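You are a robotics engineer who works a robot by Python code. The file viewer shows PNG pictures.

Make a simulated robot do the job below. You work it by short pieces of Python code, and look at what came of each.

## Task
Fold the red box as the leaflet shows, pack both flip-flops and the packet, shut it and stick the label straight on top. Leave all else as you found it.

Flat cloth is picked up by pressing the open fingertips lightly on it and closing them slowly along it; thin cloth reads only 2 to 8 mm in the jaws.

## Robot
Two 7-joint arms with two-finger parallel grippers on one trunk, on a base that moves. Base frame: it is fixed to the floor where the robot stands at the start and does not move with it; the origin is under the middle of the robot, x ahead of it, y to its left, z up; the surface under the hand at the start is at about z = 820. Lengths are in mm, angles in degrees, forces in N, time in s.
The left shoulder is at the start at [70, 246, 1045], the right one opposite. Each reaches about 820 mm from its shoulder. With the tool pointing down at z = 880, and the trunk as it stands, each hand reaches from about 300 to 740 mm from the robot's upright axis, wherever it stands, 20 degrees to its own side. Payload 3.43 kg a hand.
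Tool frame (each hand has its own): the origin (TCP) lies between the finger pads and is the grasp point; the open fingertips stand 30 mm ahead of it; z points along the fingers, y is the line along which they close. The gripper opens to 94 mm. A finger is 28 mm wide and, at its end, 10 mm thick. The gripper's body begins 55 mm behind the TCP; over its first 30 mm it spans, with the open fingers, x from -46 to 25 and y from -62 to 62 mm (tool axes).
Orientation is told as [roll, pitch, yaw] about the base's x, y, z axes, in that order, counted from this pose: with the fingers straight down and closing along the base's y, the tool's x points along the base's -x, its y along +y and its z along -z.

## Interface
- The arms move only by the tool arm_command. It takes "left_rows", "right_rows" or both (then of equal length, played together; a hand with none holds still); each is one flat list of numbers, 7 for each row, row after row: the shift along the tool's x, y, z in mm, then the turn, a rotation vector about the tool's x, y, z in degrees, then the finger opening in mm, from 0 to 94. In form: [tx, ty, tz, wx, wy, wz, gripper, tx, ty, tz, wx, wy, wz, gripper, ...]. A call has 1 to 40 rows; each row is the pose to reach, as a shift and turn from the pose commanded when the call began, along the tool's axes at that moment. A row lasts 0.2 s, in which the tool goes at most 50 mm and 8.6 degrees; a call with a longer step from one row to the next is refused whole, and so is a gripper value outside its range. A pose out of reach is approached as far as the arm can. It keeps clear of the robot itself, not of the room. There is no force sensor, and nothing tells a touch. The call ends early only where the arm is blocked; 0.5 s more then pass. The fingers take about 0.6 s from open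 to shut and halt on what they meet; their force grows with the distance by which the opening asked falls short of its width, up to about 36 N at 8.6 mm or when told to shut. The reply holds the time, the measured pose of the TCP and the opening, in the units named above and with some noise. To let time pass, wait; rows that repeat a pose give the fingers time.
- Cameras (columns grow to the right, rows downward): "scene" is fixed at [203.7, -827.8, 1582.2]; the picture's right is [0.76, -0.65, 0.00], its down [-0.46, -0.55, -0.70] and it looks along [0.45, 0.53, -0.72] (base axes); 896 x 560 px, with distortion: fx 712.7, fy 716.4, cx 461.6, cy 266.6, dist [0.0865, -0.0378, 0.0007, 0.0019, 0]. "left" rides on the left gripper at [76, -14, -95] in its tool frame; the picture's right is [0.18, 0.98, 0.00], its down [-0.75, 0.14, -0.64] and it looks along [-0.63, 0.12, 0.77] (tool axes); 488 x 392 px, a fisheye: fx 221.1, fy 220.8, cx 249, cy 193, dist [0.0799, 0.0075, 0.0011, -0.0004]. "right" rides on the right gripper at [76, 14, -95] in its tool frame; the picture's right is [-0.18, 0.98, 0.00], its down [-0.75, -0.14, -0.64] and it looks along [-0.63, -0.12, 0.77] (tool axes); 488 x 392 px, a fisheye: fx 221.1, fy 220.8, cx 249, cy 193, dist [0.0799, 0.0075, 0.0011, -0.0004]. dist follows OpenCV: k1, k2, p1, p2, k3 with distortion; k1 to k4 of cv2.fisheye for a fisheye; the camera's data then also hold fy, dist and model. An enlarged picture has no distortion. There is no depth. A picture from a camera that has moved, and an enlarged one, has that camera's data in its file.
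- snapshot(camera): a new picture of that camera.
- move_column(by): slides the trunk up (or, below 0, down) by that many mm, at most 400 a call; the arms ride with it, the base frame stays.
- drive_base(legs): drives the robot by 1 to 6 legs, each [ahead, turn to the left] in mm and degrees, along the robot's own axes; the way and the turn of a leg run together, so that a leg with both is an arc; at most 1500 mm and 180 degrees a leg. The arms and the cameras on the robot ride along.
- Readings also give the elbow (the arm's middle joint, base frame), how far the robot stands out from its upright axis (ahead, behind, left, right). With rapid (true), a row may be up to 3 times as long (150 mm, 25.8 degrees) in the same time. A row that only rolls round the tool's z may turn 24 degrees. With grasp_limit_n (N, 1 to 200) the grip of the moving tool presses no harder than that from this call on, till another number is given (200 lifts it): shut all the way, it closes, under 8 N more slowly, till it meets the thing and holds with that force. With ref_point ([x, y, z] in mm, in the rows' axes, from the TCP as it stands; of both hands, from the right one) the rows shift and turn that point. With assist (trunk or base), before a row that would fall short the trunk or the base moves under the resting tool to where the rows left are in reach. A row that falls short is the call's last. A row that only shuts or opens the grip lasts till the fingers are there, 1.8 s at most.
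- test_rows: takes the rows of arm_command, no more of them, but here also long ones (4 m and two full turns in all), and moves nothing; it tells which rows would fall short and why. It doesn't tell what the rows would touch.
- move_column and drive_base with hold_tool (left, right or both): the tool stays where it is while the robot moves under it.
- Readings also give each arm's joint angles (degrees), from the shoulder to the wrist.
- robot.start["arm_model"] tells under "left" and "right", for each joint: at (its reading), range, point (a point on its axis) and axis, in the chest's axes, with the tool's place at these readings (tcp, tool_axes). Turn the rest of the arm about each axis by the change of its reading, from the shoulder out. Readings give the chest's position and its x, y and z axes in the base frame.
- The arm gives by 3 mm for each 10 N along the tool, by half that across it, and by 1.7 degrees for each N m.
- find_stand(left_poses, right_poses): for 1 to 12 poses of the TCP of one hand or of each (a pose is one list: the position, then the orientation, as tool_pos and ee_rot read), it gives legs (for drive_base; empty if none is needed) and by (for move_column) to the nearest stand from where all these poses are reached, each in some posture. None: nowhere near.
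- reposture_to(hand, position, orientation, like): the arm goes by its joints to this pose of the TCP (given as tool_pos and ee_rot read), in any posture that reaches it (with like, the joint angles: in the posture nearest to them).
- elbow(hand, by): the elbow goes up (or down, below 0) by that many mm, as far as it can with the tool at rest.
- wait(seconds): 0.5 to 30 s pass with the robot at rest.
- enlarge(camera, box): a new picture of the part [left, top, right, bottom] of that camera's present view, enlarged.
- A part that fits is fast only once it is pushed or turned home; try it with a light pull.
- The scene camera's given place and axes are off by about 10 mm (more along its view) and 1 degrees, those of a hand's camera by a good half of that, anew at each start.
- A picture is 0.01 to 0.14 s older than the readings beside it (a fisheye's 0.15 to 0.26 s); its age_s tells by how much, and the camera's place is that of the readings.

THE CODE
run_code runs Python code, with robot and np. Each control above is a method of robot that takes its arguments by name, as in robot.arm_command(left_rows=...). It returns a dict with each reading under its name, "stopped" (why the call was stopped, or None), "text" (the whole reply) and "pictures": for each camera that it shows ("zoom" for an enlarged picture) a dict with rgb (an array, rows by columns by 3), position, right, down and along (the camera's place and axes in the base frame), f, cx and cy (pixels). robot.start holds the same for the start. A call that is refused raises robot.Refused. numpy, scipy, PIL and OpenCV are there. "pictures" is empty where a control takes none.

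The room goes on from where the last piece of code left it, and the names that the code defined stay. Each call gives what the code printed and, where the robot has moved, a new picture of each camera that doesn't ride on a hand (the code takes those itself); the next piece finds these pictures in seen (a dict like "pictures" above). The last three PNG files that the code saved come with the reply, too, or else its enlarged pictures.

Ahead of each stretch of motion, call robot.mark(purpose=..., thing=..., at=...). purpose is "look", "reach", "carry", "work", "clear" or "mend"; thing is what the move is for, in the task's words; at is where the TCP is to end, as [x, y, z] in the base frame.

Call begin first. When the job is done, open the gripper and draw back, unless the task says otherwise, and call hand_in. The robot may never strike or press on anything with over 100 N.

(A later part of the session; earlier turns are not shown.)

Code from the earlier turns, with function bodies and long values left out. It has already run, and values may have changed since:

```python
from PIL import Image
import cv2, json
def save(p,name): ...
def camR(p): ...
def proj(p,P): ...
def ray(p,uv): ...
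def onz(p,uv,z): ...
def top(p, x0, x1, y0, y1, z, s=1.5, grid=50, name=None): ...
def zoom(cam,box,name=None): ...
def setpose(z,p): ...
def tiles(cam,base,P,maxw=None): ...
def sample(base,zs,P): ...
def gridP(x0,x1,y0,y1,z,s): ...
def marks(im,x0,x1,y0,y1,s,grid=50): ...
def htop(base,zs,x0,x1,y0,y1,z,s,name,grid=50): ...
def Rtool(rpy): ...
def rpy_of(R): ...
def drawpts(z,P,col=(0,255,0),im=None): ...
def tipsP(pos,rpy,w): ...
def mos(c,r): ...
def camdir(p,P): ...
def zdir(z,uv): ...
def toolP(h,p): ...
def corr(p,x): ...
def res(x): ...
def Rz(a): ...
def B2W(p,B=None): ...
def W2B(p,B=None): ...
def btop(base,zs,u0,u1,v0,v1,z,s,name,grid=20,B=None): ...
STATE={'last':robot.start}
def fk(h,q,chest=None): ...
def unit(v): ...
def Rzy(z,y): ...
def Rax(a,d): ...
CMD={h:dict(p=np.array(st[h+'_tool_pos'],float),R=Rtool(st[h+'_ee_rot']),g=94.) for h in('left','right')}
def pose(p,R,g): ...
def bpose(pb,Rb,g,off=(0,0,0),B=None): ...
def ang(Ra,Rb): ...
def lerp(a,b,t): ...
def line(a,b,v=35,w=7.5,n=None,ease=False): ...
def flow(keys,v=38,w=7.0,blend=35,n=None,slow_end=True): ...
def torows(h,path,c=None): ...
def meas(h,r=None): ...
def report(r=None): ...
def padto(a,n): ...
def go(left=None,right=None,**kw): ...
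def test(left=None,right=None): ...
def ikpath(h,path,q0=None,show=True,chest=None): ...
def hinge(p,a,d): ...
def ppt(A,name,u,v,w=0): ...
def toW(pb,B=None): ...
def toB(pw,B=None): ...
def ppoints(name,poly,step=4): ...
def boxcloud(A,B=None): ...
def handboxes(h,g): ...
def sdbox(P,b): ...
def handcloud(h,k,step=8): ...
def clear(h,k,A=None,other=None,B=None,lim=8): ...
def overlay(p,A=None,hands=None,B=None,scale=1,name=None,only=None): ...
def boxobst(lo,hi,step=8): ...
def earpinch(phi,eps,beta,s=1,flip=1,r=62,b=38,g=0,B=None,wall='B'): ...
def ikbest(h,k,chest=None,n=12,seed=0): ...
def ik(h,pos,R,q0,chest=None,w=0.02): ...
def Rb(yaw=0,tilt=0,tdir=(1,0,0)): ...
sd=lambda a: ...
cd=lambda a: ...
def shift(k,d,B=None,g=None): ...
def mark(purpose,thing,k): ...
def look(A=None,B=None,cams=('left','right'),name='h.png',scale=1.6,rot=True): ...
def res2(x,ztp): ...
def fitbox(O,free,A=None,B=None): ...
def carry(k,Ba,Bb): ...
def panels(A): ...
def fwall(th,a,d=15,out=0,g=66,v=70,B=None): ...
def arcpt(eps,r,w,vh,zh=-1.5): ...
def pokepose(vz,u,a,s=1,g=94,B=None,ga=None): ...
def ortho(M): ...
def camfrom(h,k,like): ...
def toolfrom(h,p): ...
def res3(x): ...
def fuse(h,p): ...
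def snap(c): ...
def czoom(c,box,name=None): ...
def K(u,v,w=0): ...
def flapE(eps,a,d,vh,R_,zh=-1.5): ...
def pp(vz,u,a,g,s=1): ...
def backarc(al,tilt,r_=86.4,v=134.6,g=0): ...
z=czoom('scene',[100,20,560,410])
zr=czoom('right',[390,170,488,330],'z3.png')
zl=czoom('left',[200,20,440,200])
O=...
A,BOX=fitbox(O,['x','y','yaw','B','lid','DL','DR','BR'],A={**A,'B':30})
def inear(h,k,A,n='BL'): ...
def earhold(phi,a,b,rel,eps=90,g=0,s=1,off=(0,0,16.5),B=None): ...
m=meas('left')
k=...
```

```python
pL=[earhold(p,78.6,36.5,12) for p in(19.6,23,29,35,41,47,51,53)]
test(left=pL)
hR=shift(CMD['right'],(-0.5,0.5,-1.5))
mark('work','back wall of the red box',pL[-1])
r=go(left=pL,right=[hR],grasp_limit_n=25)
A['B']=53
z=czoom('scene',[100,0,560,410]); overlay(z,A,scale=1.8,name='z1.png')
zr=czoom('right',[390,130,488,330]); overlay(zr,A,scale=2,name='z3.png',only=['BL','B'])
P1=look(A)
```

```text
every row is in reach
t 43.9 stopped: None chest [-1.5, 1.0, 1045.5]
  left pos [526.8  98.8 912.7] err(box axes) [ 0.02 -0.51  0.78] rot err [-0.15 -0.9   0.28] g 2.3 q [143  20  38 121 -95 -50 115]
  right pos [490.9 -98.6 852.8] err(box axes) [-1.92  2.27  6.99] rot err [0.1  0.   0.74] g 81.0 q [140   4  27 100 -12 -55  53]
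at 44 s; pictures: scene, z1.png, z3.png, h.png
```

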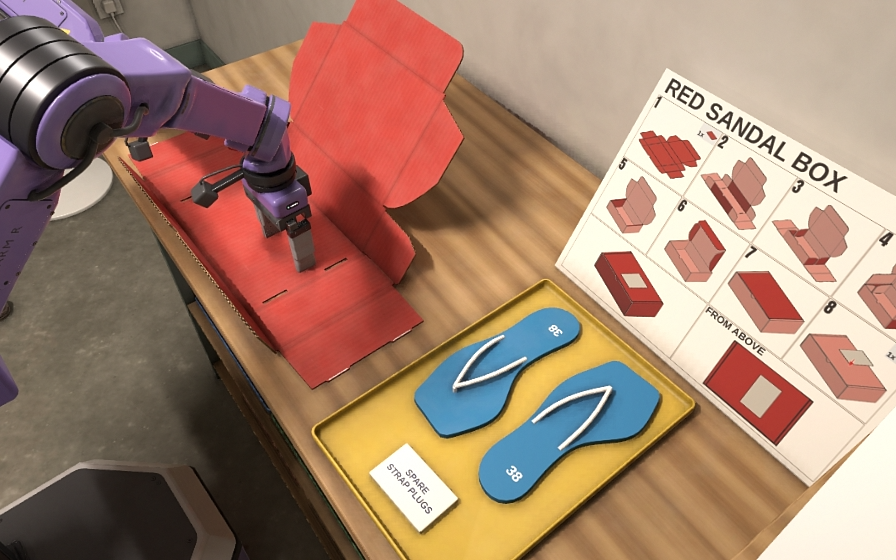

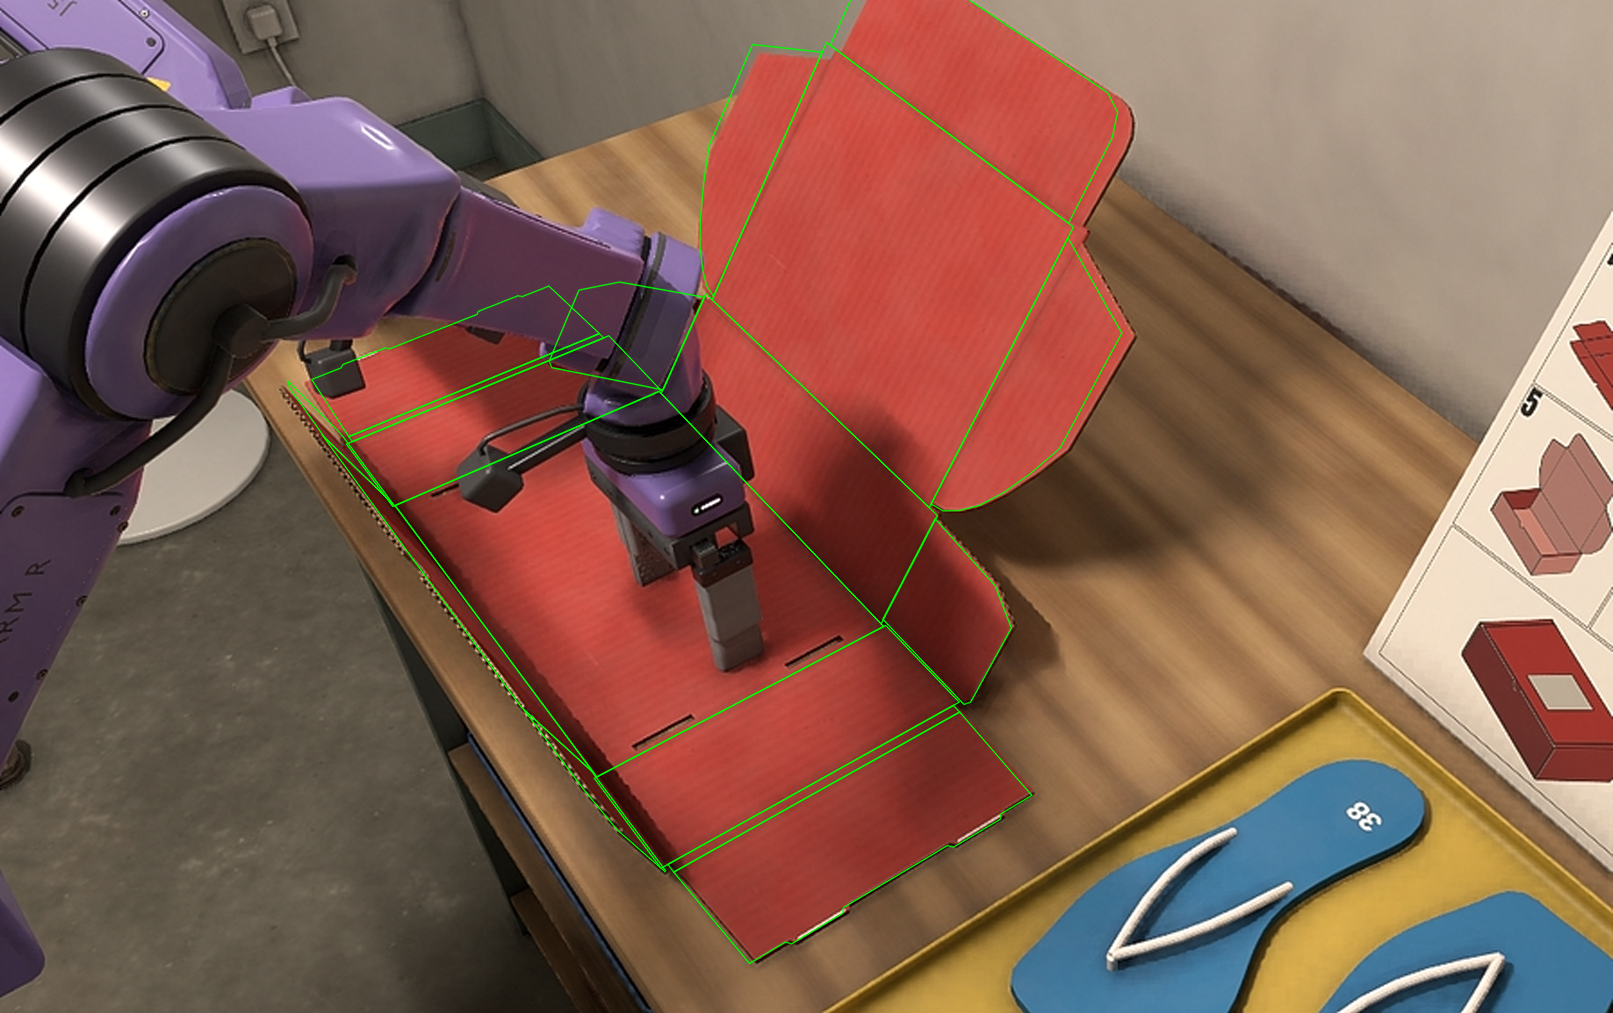

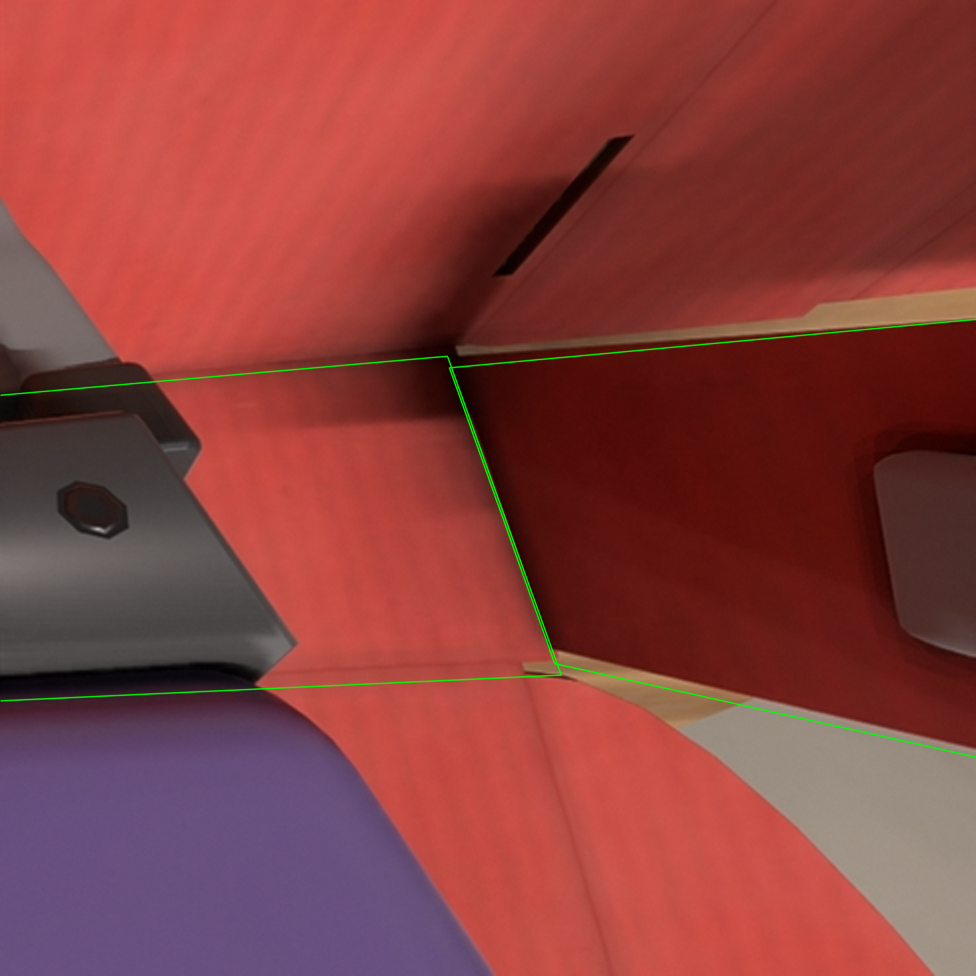

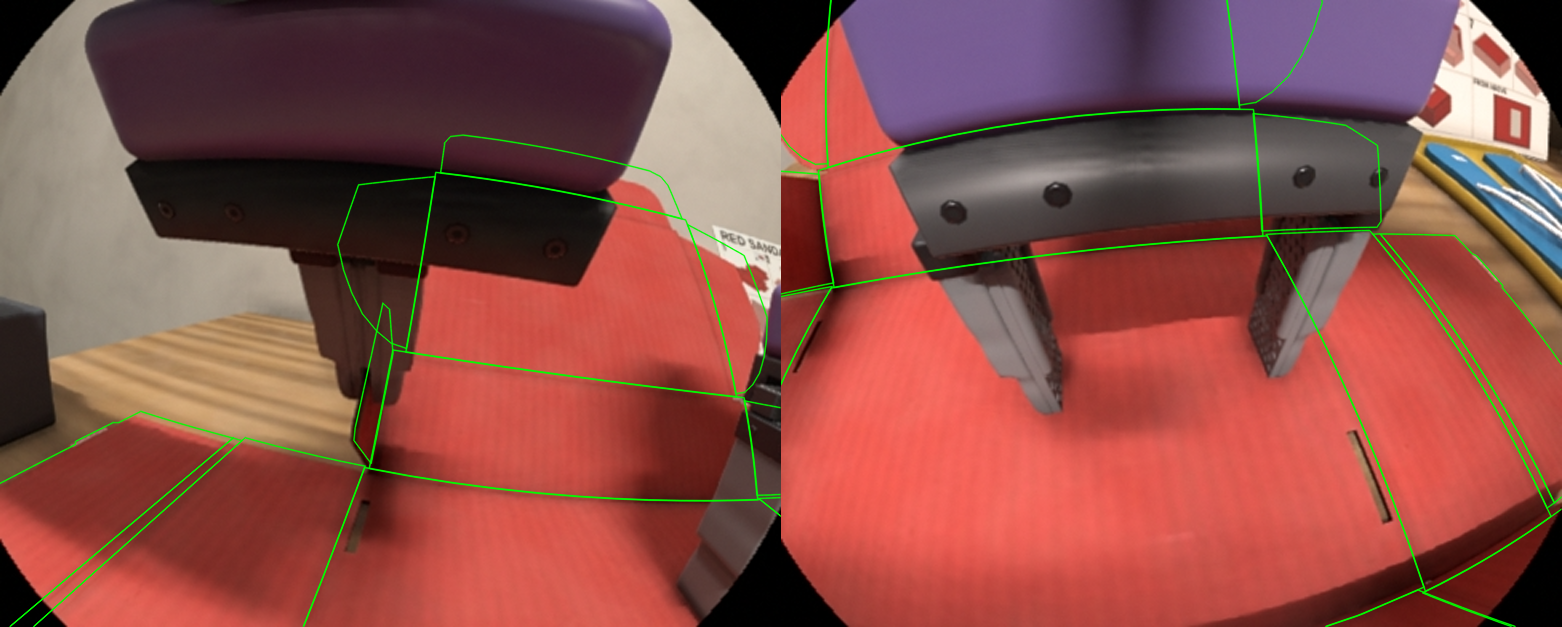

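```python
pL=[earhold(p,78.8,36.5,12) for p in(49,42,35,28,24)]+[earhold(23,79.5,36.5,12,g=8)]*2
mark('work','back wall of the red box',pL[-1])
r=go(left=pL)
A['B']=22
z=czoom('scene',[100,20,560,410]); overlay(z,A,scale=1.8,name='z1.png')
zr=czoom('right',[390,130,488,330]); overlay(zr,A,scale=2,name='z3.png',only=['BL','B'])
zl=czoom('left',[215,105,315,245],'z2.png')
```

```text
t 46.3 stopped: None chest [-2.7, 0.5, 1045.0]
  left pos [577.   96.1 926.2] err(box axes) [-0.75 -1.18 -0.48] rot err [-0.2  -0.1  -0.13] g 8.3 q [128  18  48  85 -37 -74  68]
  right pos [491.4 -98.6 852.8] err(box axes) [-1.42  2.29  6.99] rot err [-0.09 -0.2   0.24] g 80.9 q [140   3  26 100 -12 -55  53]
at 46 s; pictures: scene, z1.png, z3.png, z2.png
```

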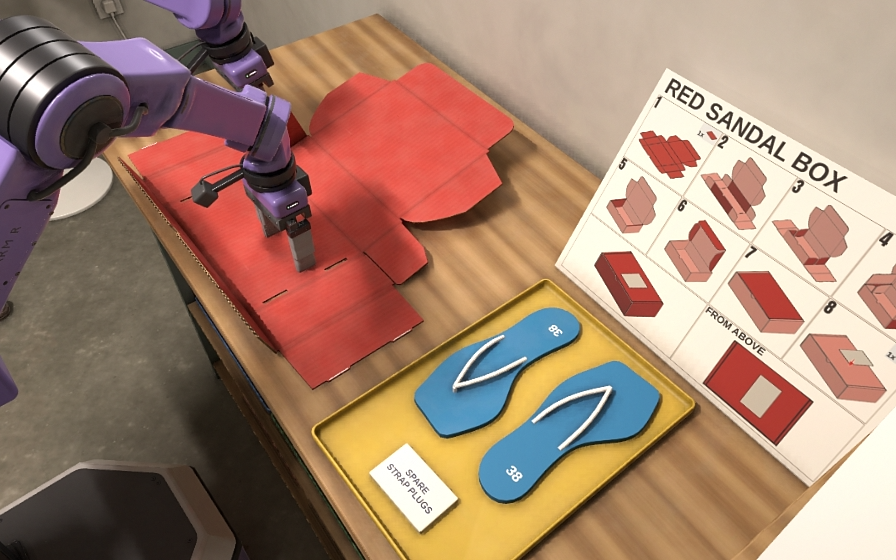

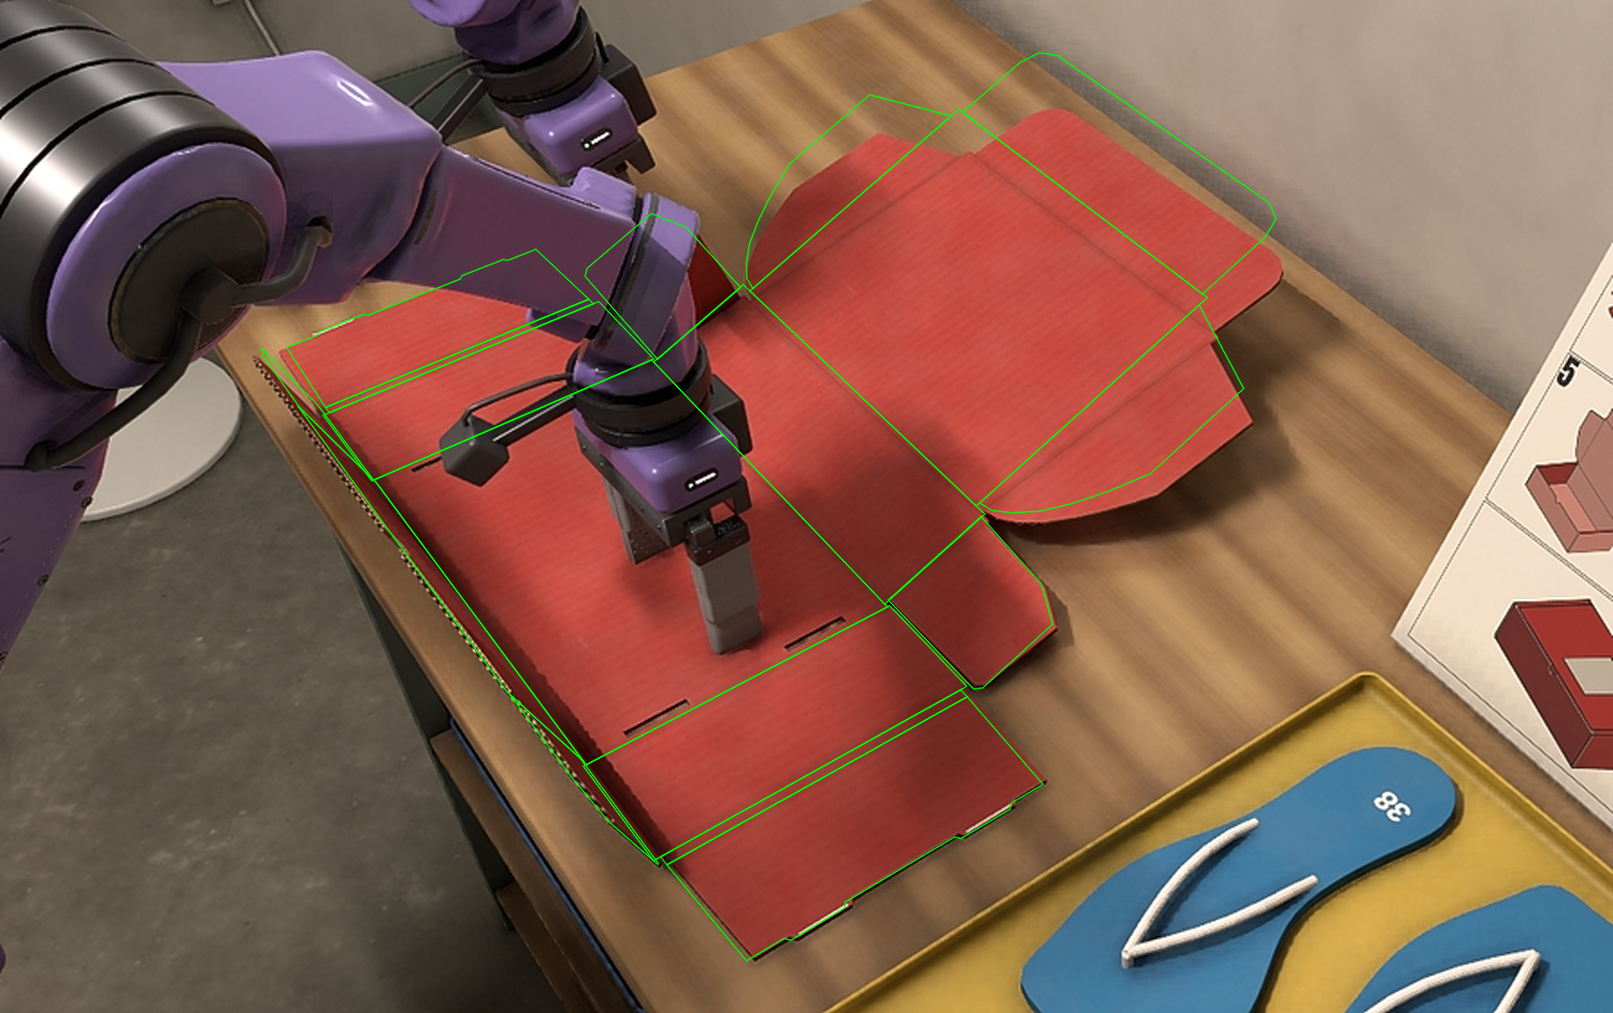

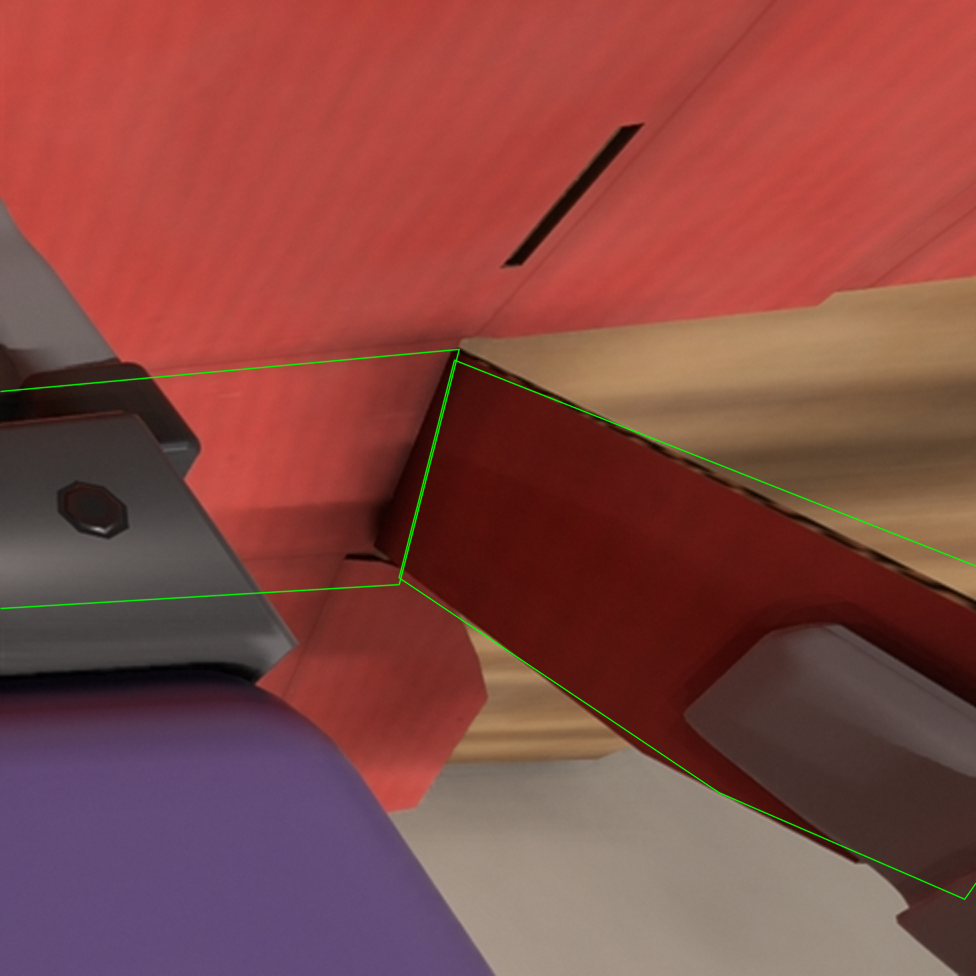

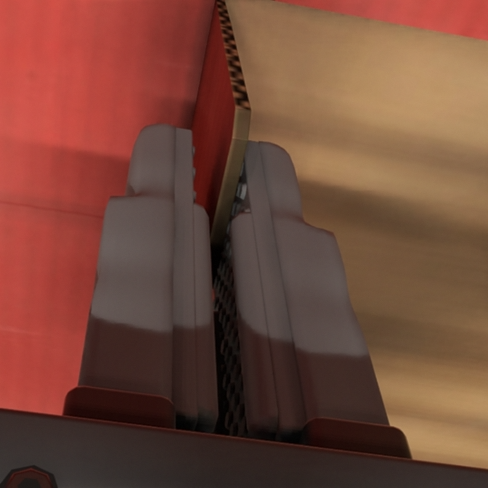

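```python
O=[(z,1.8,(751,958),'IR',K(-86.5,-294.5)),(z,1.8,(1044,783),'IR',K(86.5,-294.5)),(z,1.8,(280,351),'IL',K(-86.5,294.5)),
(z,1.8,(1252,422),'DR',K(318,-193.5)),(z,1.8,(877,133),'DL',K(318,193.5)),(z,1.8,(1217,338),'lid',K(347.5,-127.5)),(z,1.8,(972,152),'lid',K(347.5,127.5)),
(z,1.8,(1056,627),'BR',K(149.5,-223.5)),(z,1.8,(988,519),'B',K(167.5,-136)),(z,1.8,(744,294),'B',K(167.5,136)),
(zr,2,(858,861),'BL',K(149.5,223.5)),(zr,2,(640,752),'BL',K(161,199)),(zr,2,(376,546),'BL',K(165,135.5))]
A,BOX=fitbox(O,['x','y','yaw','B','lid','BL'],A={**A,'B':15,'DL':0,'DR':0,'BR':0})
print(inear('left',meas('left'),A))
```

```text
{'x': np.float64(480.5), 'y': np.float64(-33.7), 'yaw': np.float64(-1.6), 'B': np.float64(13.8), 'lid': np.float64(-0.9), 'BL': np.float64(90.5)} res [0.32 1.64 0.74 0.18 2.17 0.44 1.42 0.73 1.55 0.79 2.54 2.59 0.88]
{'P': array([83.29, 25.51,  1.34]), 'tipnear': array([70.48, 10.88,  1.34]), 'tipfar': array([69.14, 38.85,  1.73]), 'railnear': array([96.35, 14.13,  0.99]), 'railfar': array([95.2 , 38.1 ,  1.33])}
at 46 s; pictures: none, as the robot has not moved
```

```python
NOFF=(14,0,4)
def fork(phi,a,b,rel,g=7,**kw): return earhold(phi,a,b,rel,g=g,off=NOFF,**kw)
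ph=13.8
pL=[fork(ph,92,22,6,g=8),fork(ph,91,36,10,g=8),fork(ph,91,50,14,g=8),fork(ph,90,62,17,g=8)]
test(left=pL+[fork(ph,67,68,19)])
mark('reach','left back ear of the red box',pL[-1])
r=go(left=pL)
z=czoom('scene',[100,20,560,410]); overlay(z,A,scale=1.8,name='z1.png')
zr=czoom('right',[390,130,488,330]); overlay(zr,A,scale=2,name='z3.png',only=['BL','B'])
zl=czoom('left',[215,105,315,245],'z2.png')
```

```text
every row is in reach
t 47.7 stopped: None chest [-2.7, 0.5, 1045.0]
  left pos [628.9  96.2 929.2] err(box axes) [ 0.61 -1.17  0.75] rot err [-0.1 -0.2  0. ] g 8.3 q [ 114    5   50   48  -14 -102   61]
  right pos [491.4 -98.6 852.8] err(box axes) [-1.39  2.31  6.99] rot err [-0.1  -0.2   0.24] g 80.9 q [140   3  26 100 -12 -55  53]
at 48 s; pictures: scene, z1.png, z3.png, z2.png
```

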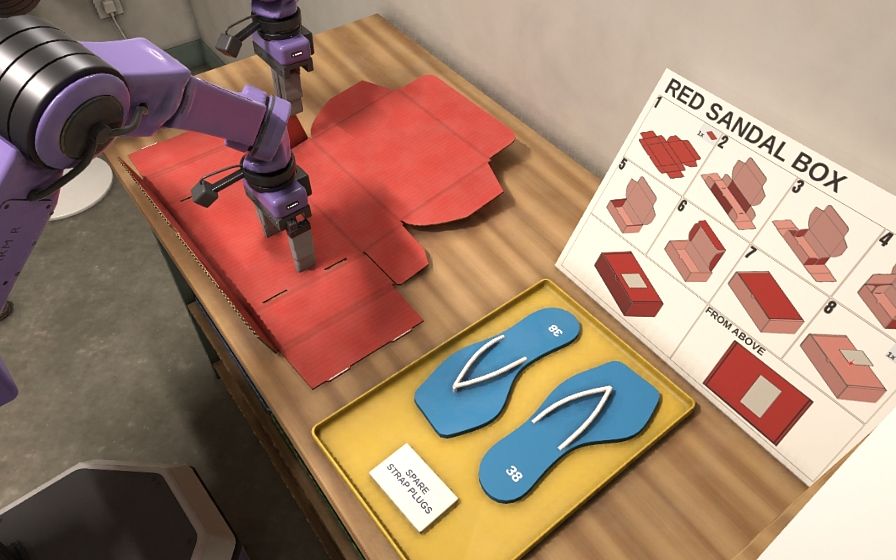

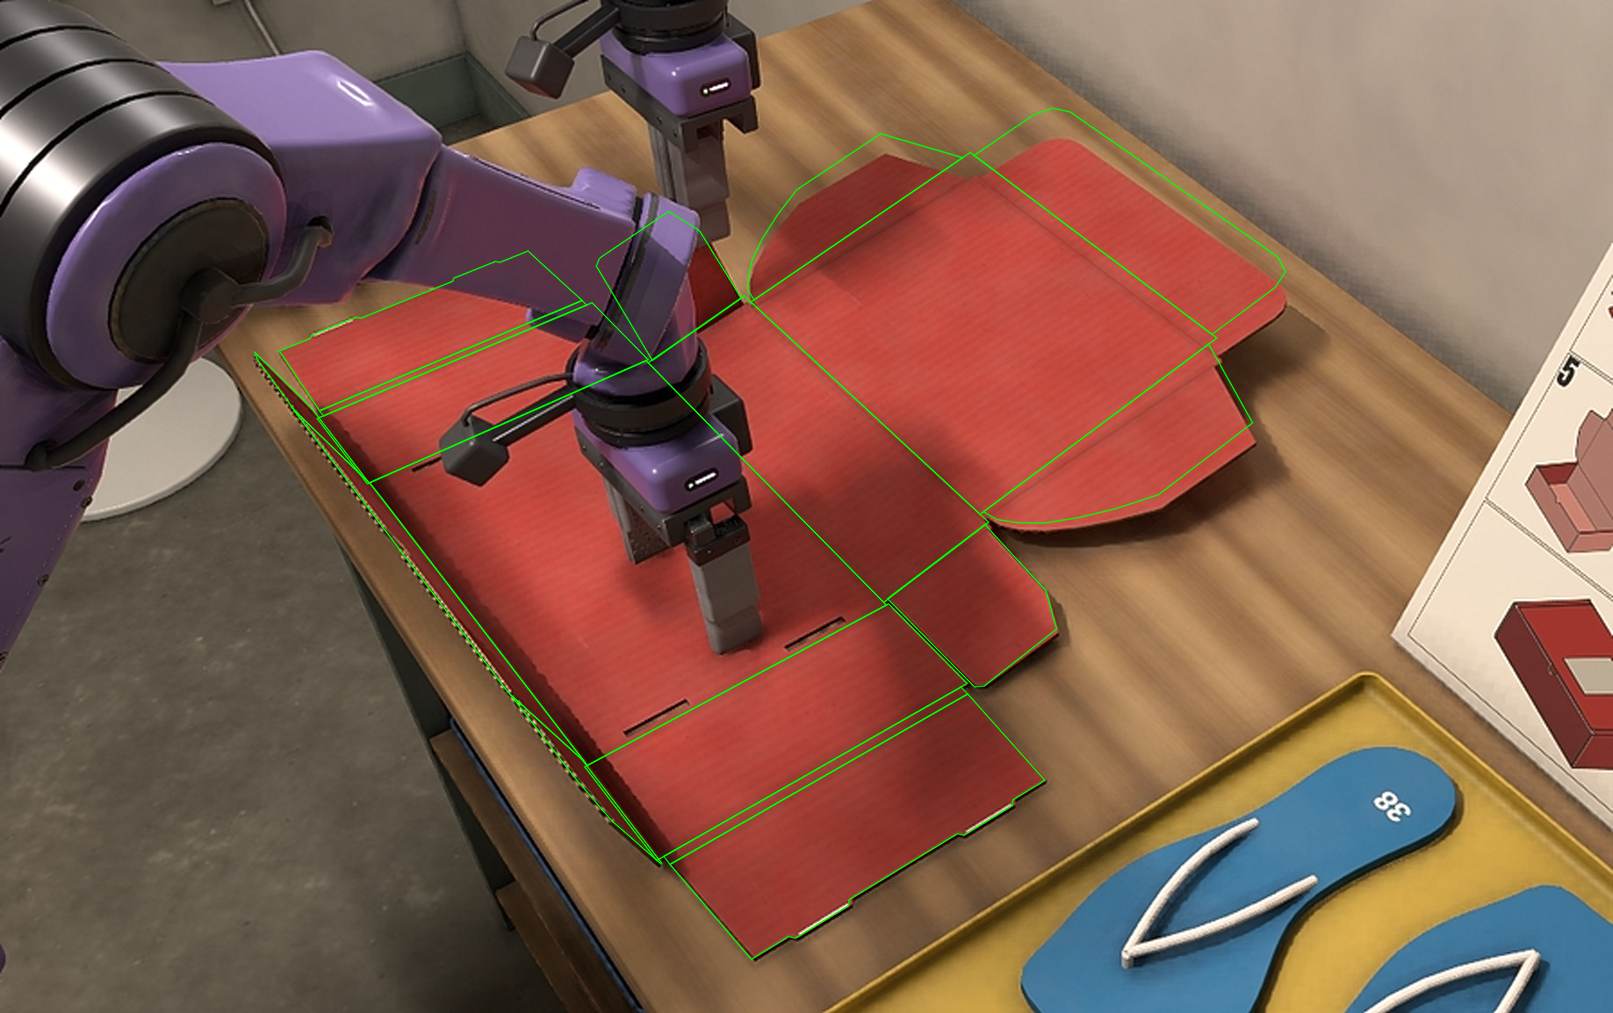

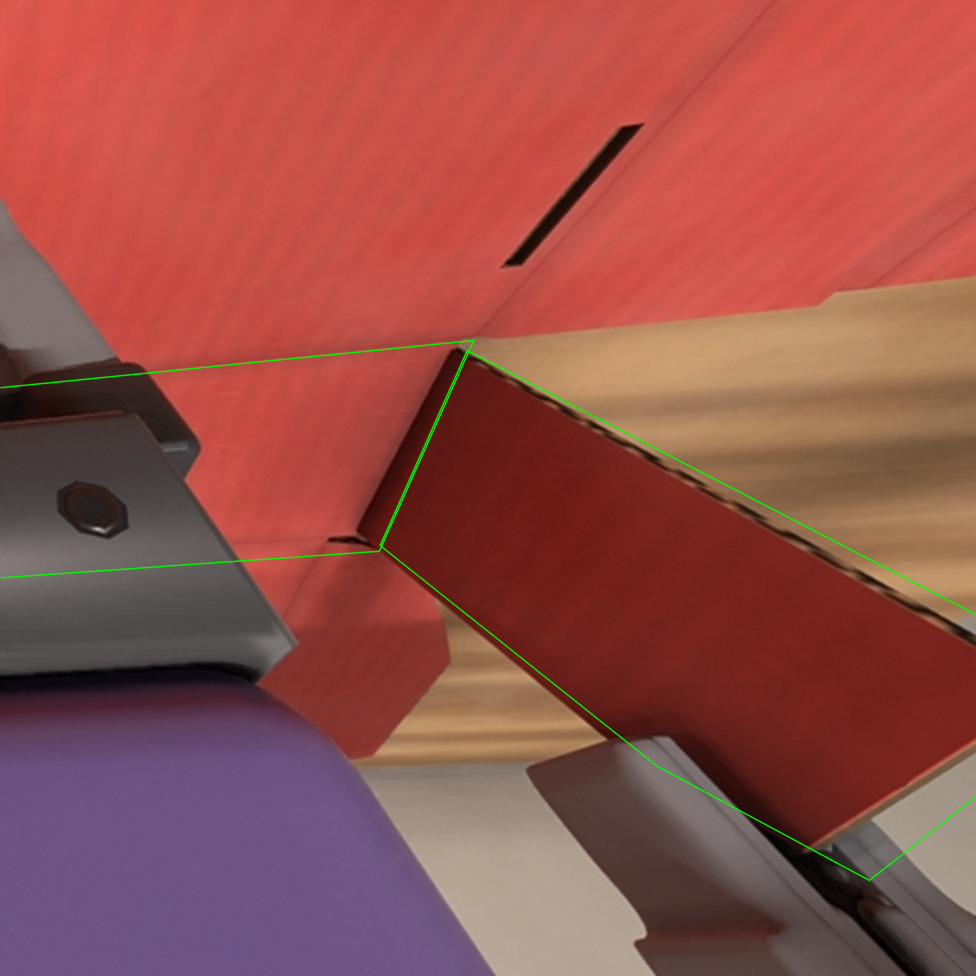

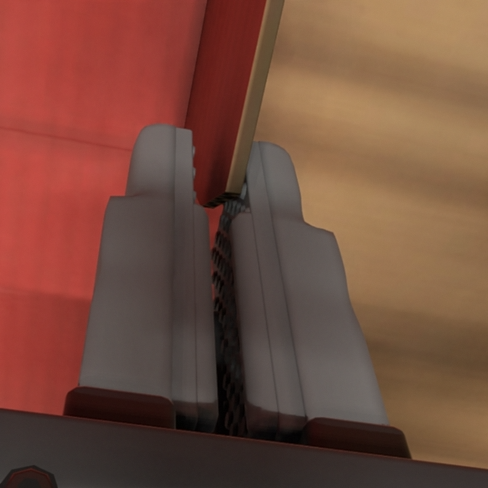

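```python
O=[(z,1.8,(1255,443),'DR',K(318,-193.5)),(z,1.8,(885,154),'DL',K(318,193.5)),(z,1.8,(1221,362),'lid',K(347.5,-127.5)),(z,1.8,(978,176),'lid',K(347.5,127.5)),
(z,1.8,(1057,630),'BR',K(149.5,-223.5)),(z,1.8,(989,524),'B',K(167.5,-136)),
(zr,2,(806,849),'BL',K(149.5,223.5)),(zr,2,(357,530),'BL',K(165,135.5)),(zl,1,(227,191),'BL',K(149.5,223.5)),(zl,1,(242,192),'BL',K(149.5,223.5,-3))]
A,_=fitbox(O,['B','lid','BL'],A={**A,'B':11})
print(inear('left',meas('left'),A))
```

```text
{'B': np.float64(10.0), 'lid': np.float64(-2.0), 'BL': np.float64(89.4)} res [0.26 1.41 0.35 0.92 1.36 1.99 2.7  1.7  0.25 0.26]
{'P': array([79.17, 67.45,  1.27]), 'tipnear': array([69.16, 50.77,  1.18]), 'tipfar': array([62.86, 78.05,  1.11]), 'railnear': array([94.04, 58.56,  1.41]), 'railfar': array([88.65, 81.95,  1.35])}
at 48 s; pictures: none, as the robot has not moved
```

```python
pL=[fork(10,87,63.5,15,g=8),fork(10,77,67,17,g=5),fork(10,68.5,68,18,g=5)]
drive=lambda p:fork(p,67.5,66.5,18+(p-10)*64/80,g=5)
pL+=[drive(p) for p in(13,18,25,32,38)]
test(left=pL+[drive(p) for p in(50,60,70,80,90)])
for p in(50,70,90): print(clear('left',drive(p),{**A,'B':p},other=CMD['right'],lim=12))
mark('work','back wall of the red box',pL[-1])
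r=go(left=pL)
A['B']=38
z=czoom('scene',[100,0,560,410]); overlay(z,A,scale=1.8,name='z1.png')
zr=czoom('right',[390,130,488,330]); overlay(zr,A,scale=2,name='z3.png',only=['BL','B'])
zl=czoom('left',[215,105,315,245],'z2.png')
```

```text
every row is in reach
[(-0.2, 'mid+', 'BL'), (-0.2, 'tip+', 'BL'), (2.1, 'tip-', 'BL'), (2.4, 'mid-', 'BL')]
[(-0.2, 'mid+', 'BL'), (-0.2, 'tip+', 'BL'), (2.1, 'tip-', 'BL'), (2.4, 'mid-', 'BL')]
[(-0.2, 'mid+', 'BL'), (-0.2, 'tip+', 'BL'), (2.1, 'mid-', 'BL'), (2.1, 'tip-', 'BL')]
t 49.9 stopped: None chest [-2.6, 0.4, 1045.2]
  left pos [601.6  96.8 921.2] err(box axes) [ 1.26 -1.33  0.63] rot err [-0.2 -0.1 -0.1] g 4.2 q [118  11  50  62 -19 -94  63]
  right pos [491.4 -98.6 852.8] err(box axes) [-1.39  2.31  6.99] rot err [-0.1  -0.2   0.24] g 80.9 q [140   3  26 100 -12 -55  53]
at 50 s; pictures: scene, z1.png, z3.png, z2.png
```

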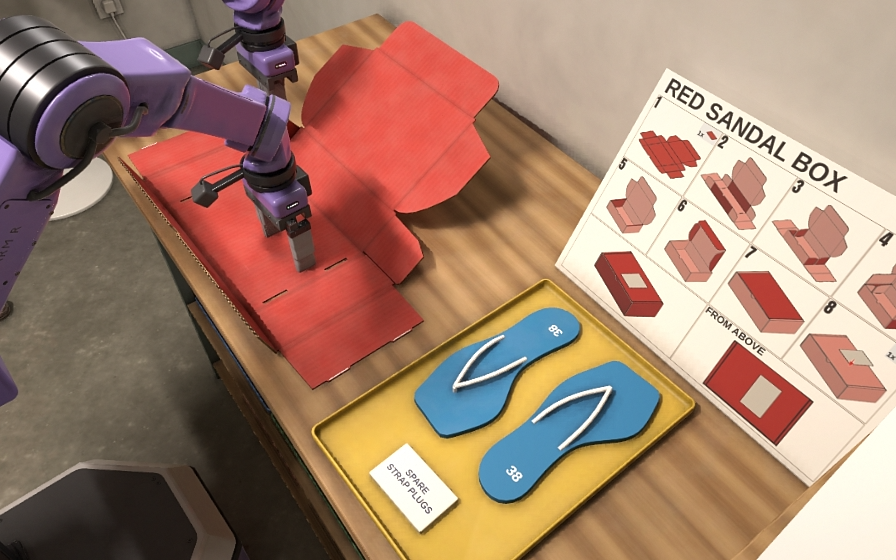

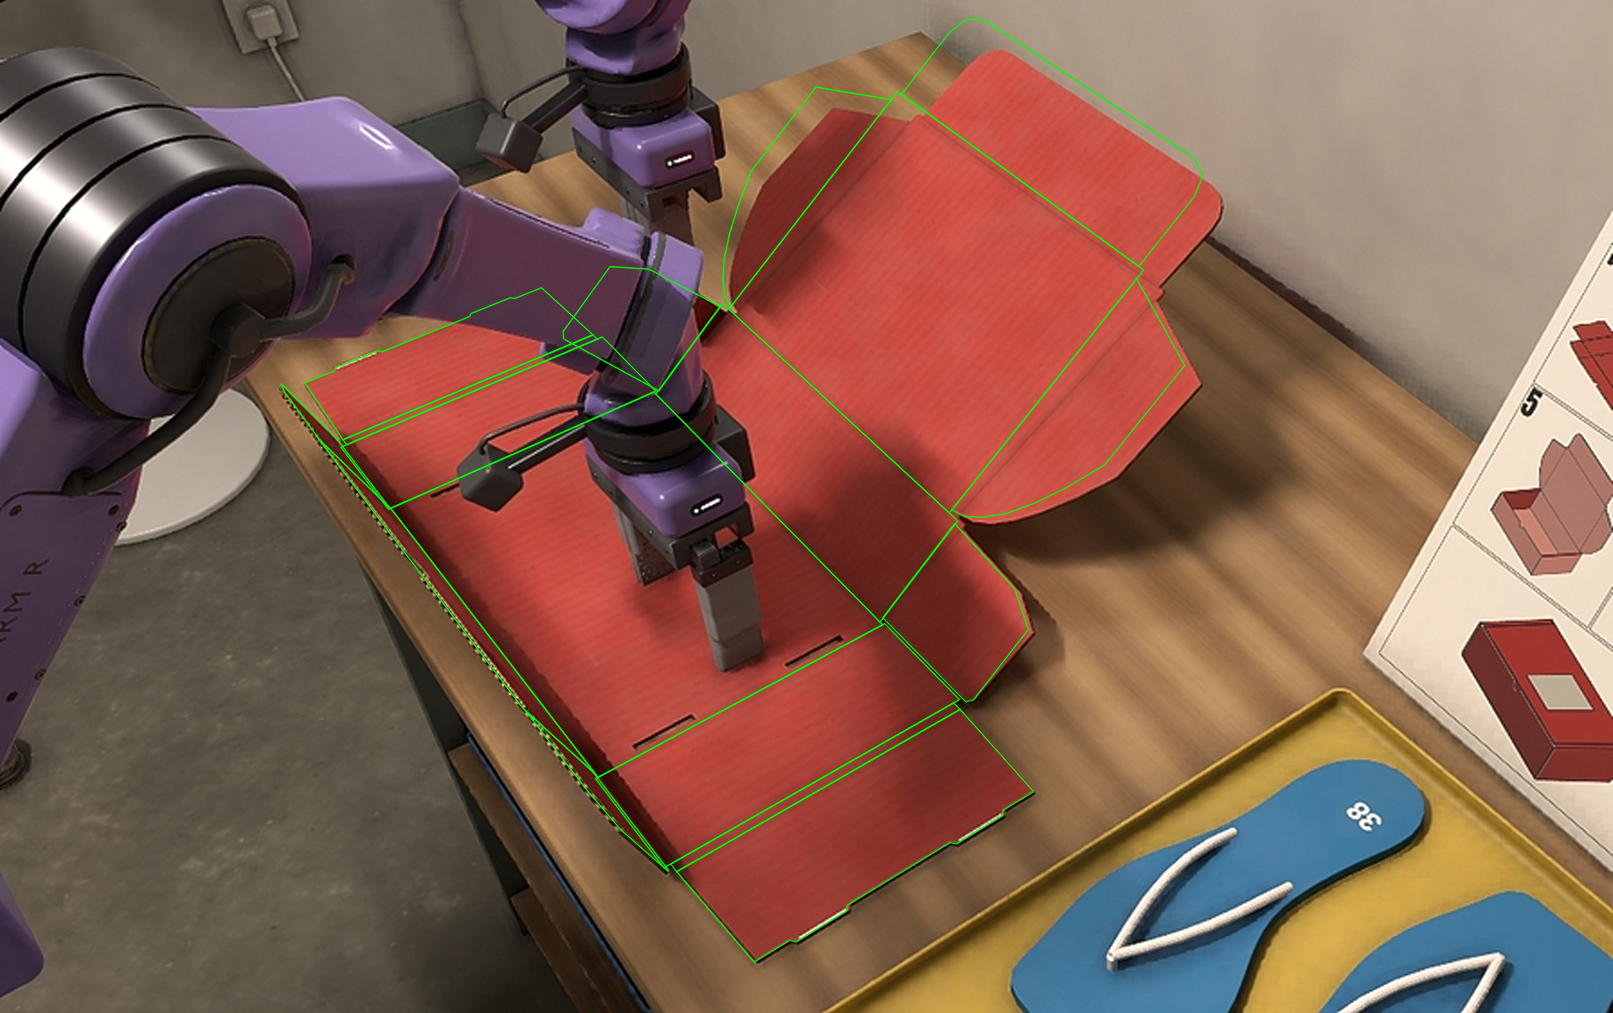

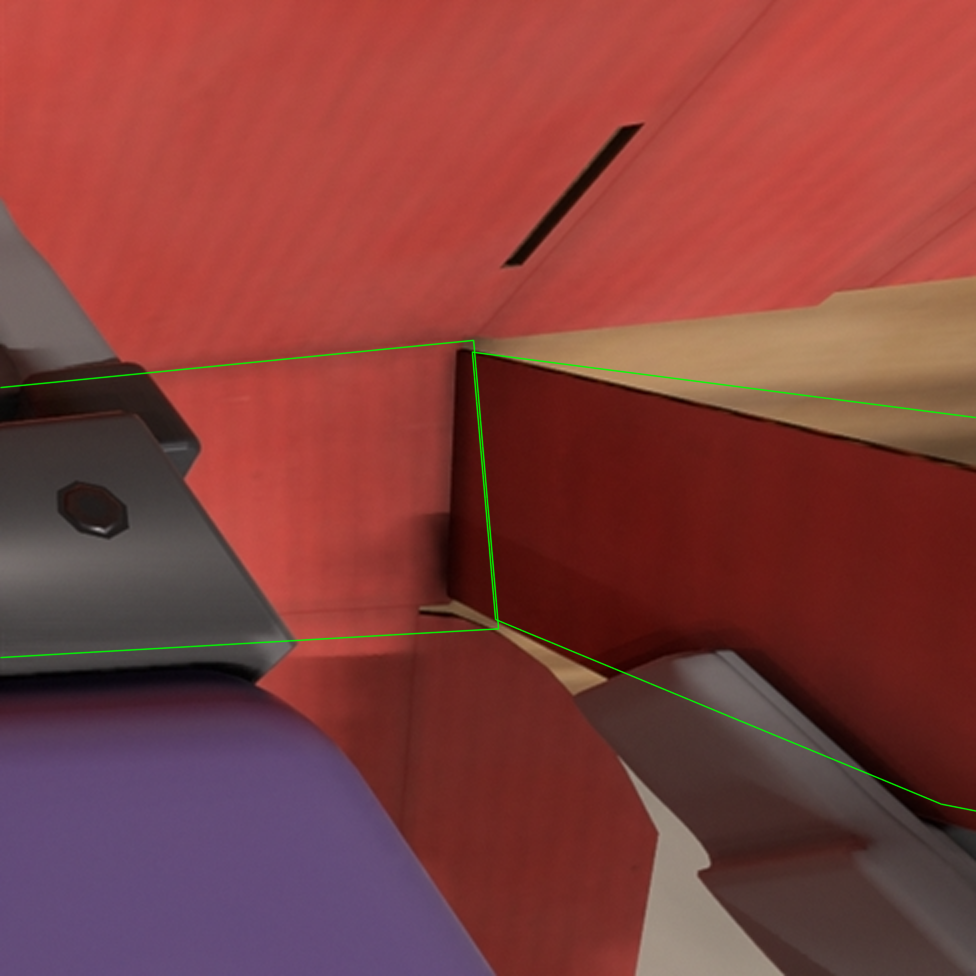

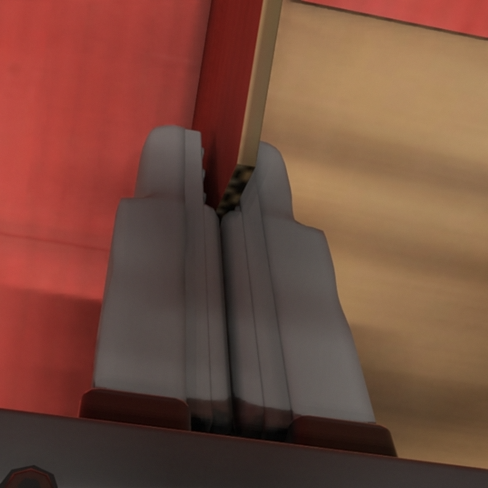

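```python
pL=[drive(p) for p in(43,51,59,67,75,81,86)]
mark('work','back wall of the red box',pL[-1])
r=go(left=pL)
A['B']=83
z=czoom('scene',[100,0,560,410]); overlay(z,A,scale=1.8,name='z1.png')
zr=czoom('right',[390,100,488,300]); overlay(zr,A,scale=2,name='z3.png',only=['BL','B'])
zl=czoom('left',[215,105,315,245],'z2.png')
```

```text
t 51.8 stopped: None chest [-3.4, 0.5, 1043.1]
  left pos [524.1  98.7 902.8] err(box axes) [-1.94 -1.59  3.04] rot err [-0.1   0.1  -0.22] g 5.3 q [131  21  46  97 -37 -72  72]
  right pos [491.4 -98.6 852.8] err(box axes) [-1.39  2.31  6.99] rot err [-0.1  -0.3   0.24] g 80.9 q [140   3  26 100 -12 -55  53]
at 52 s; pictures: scene, z1.png, z3.png, z2.png
```

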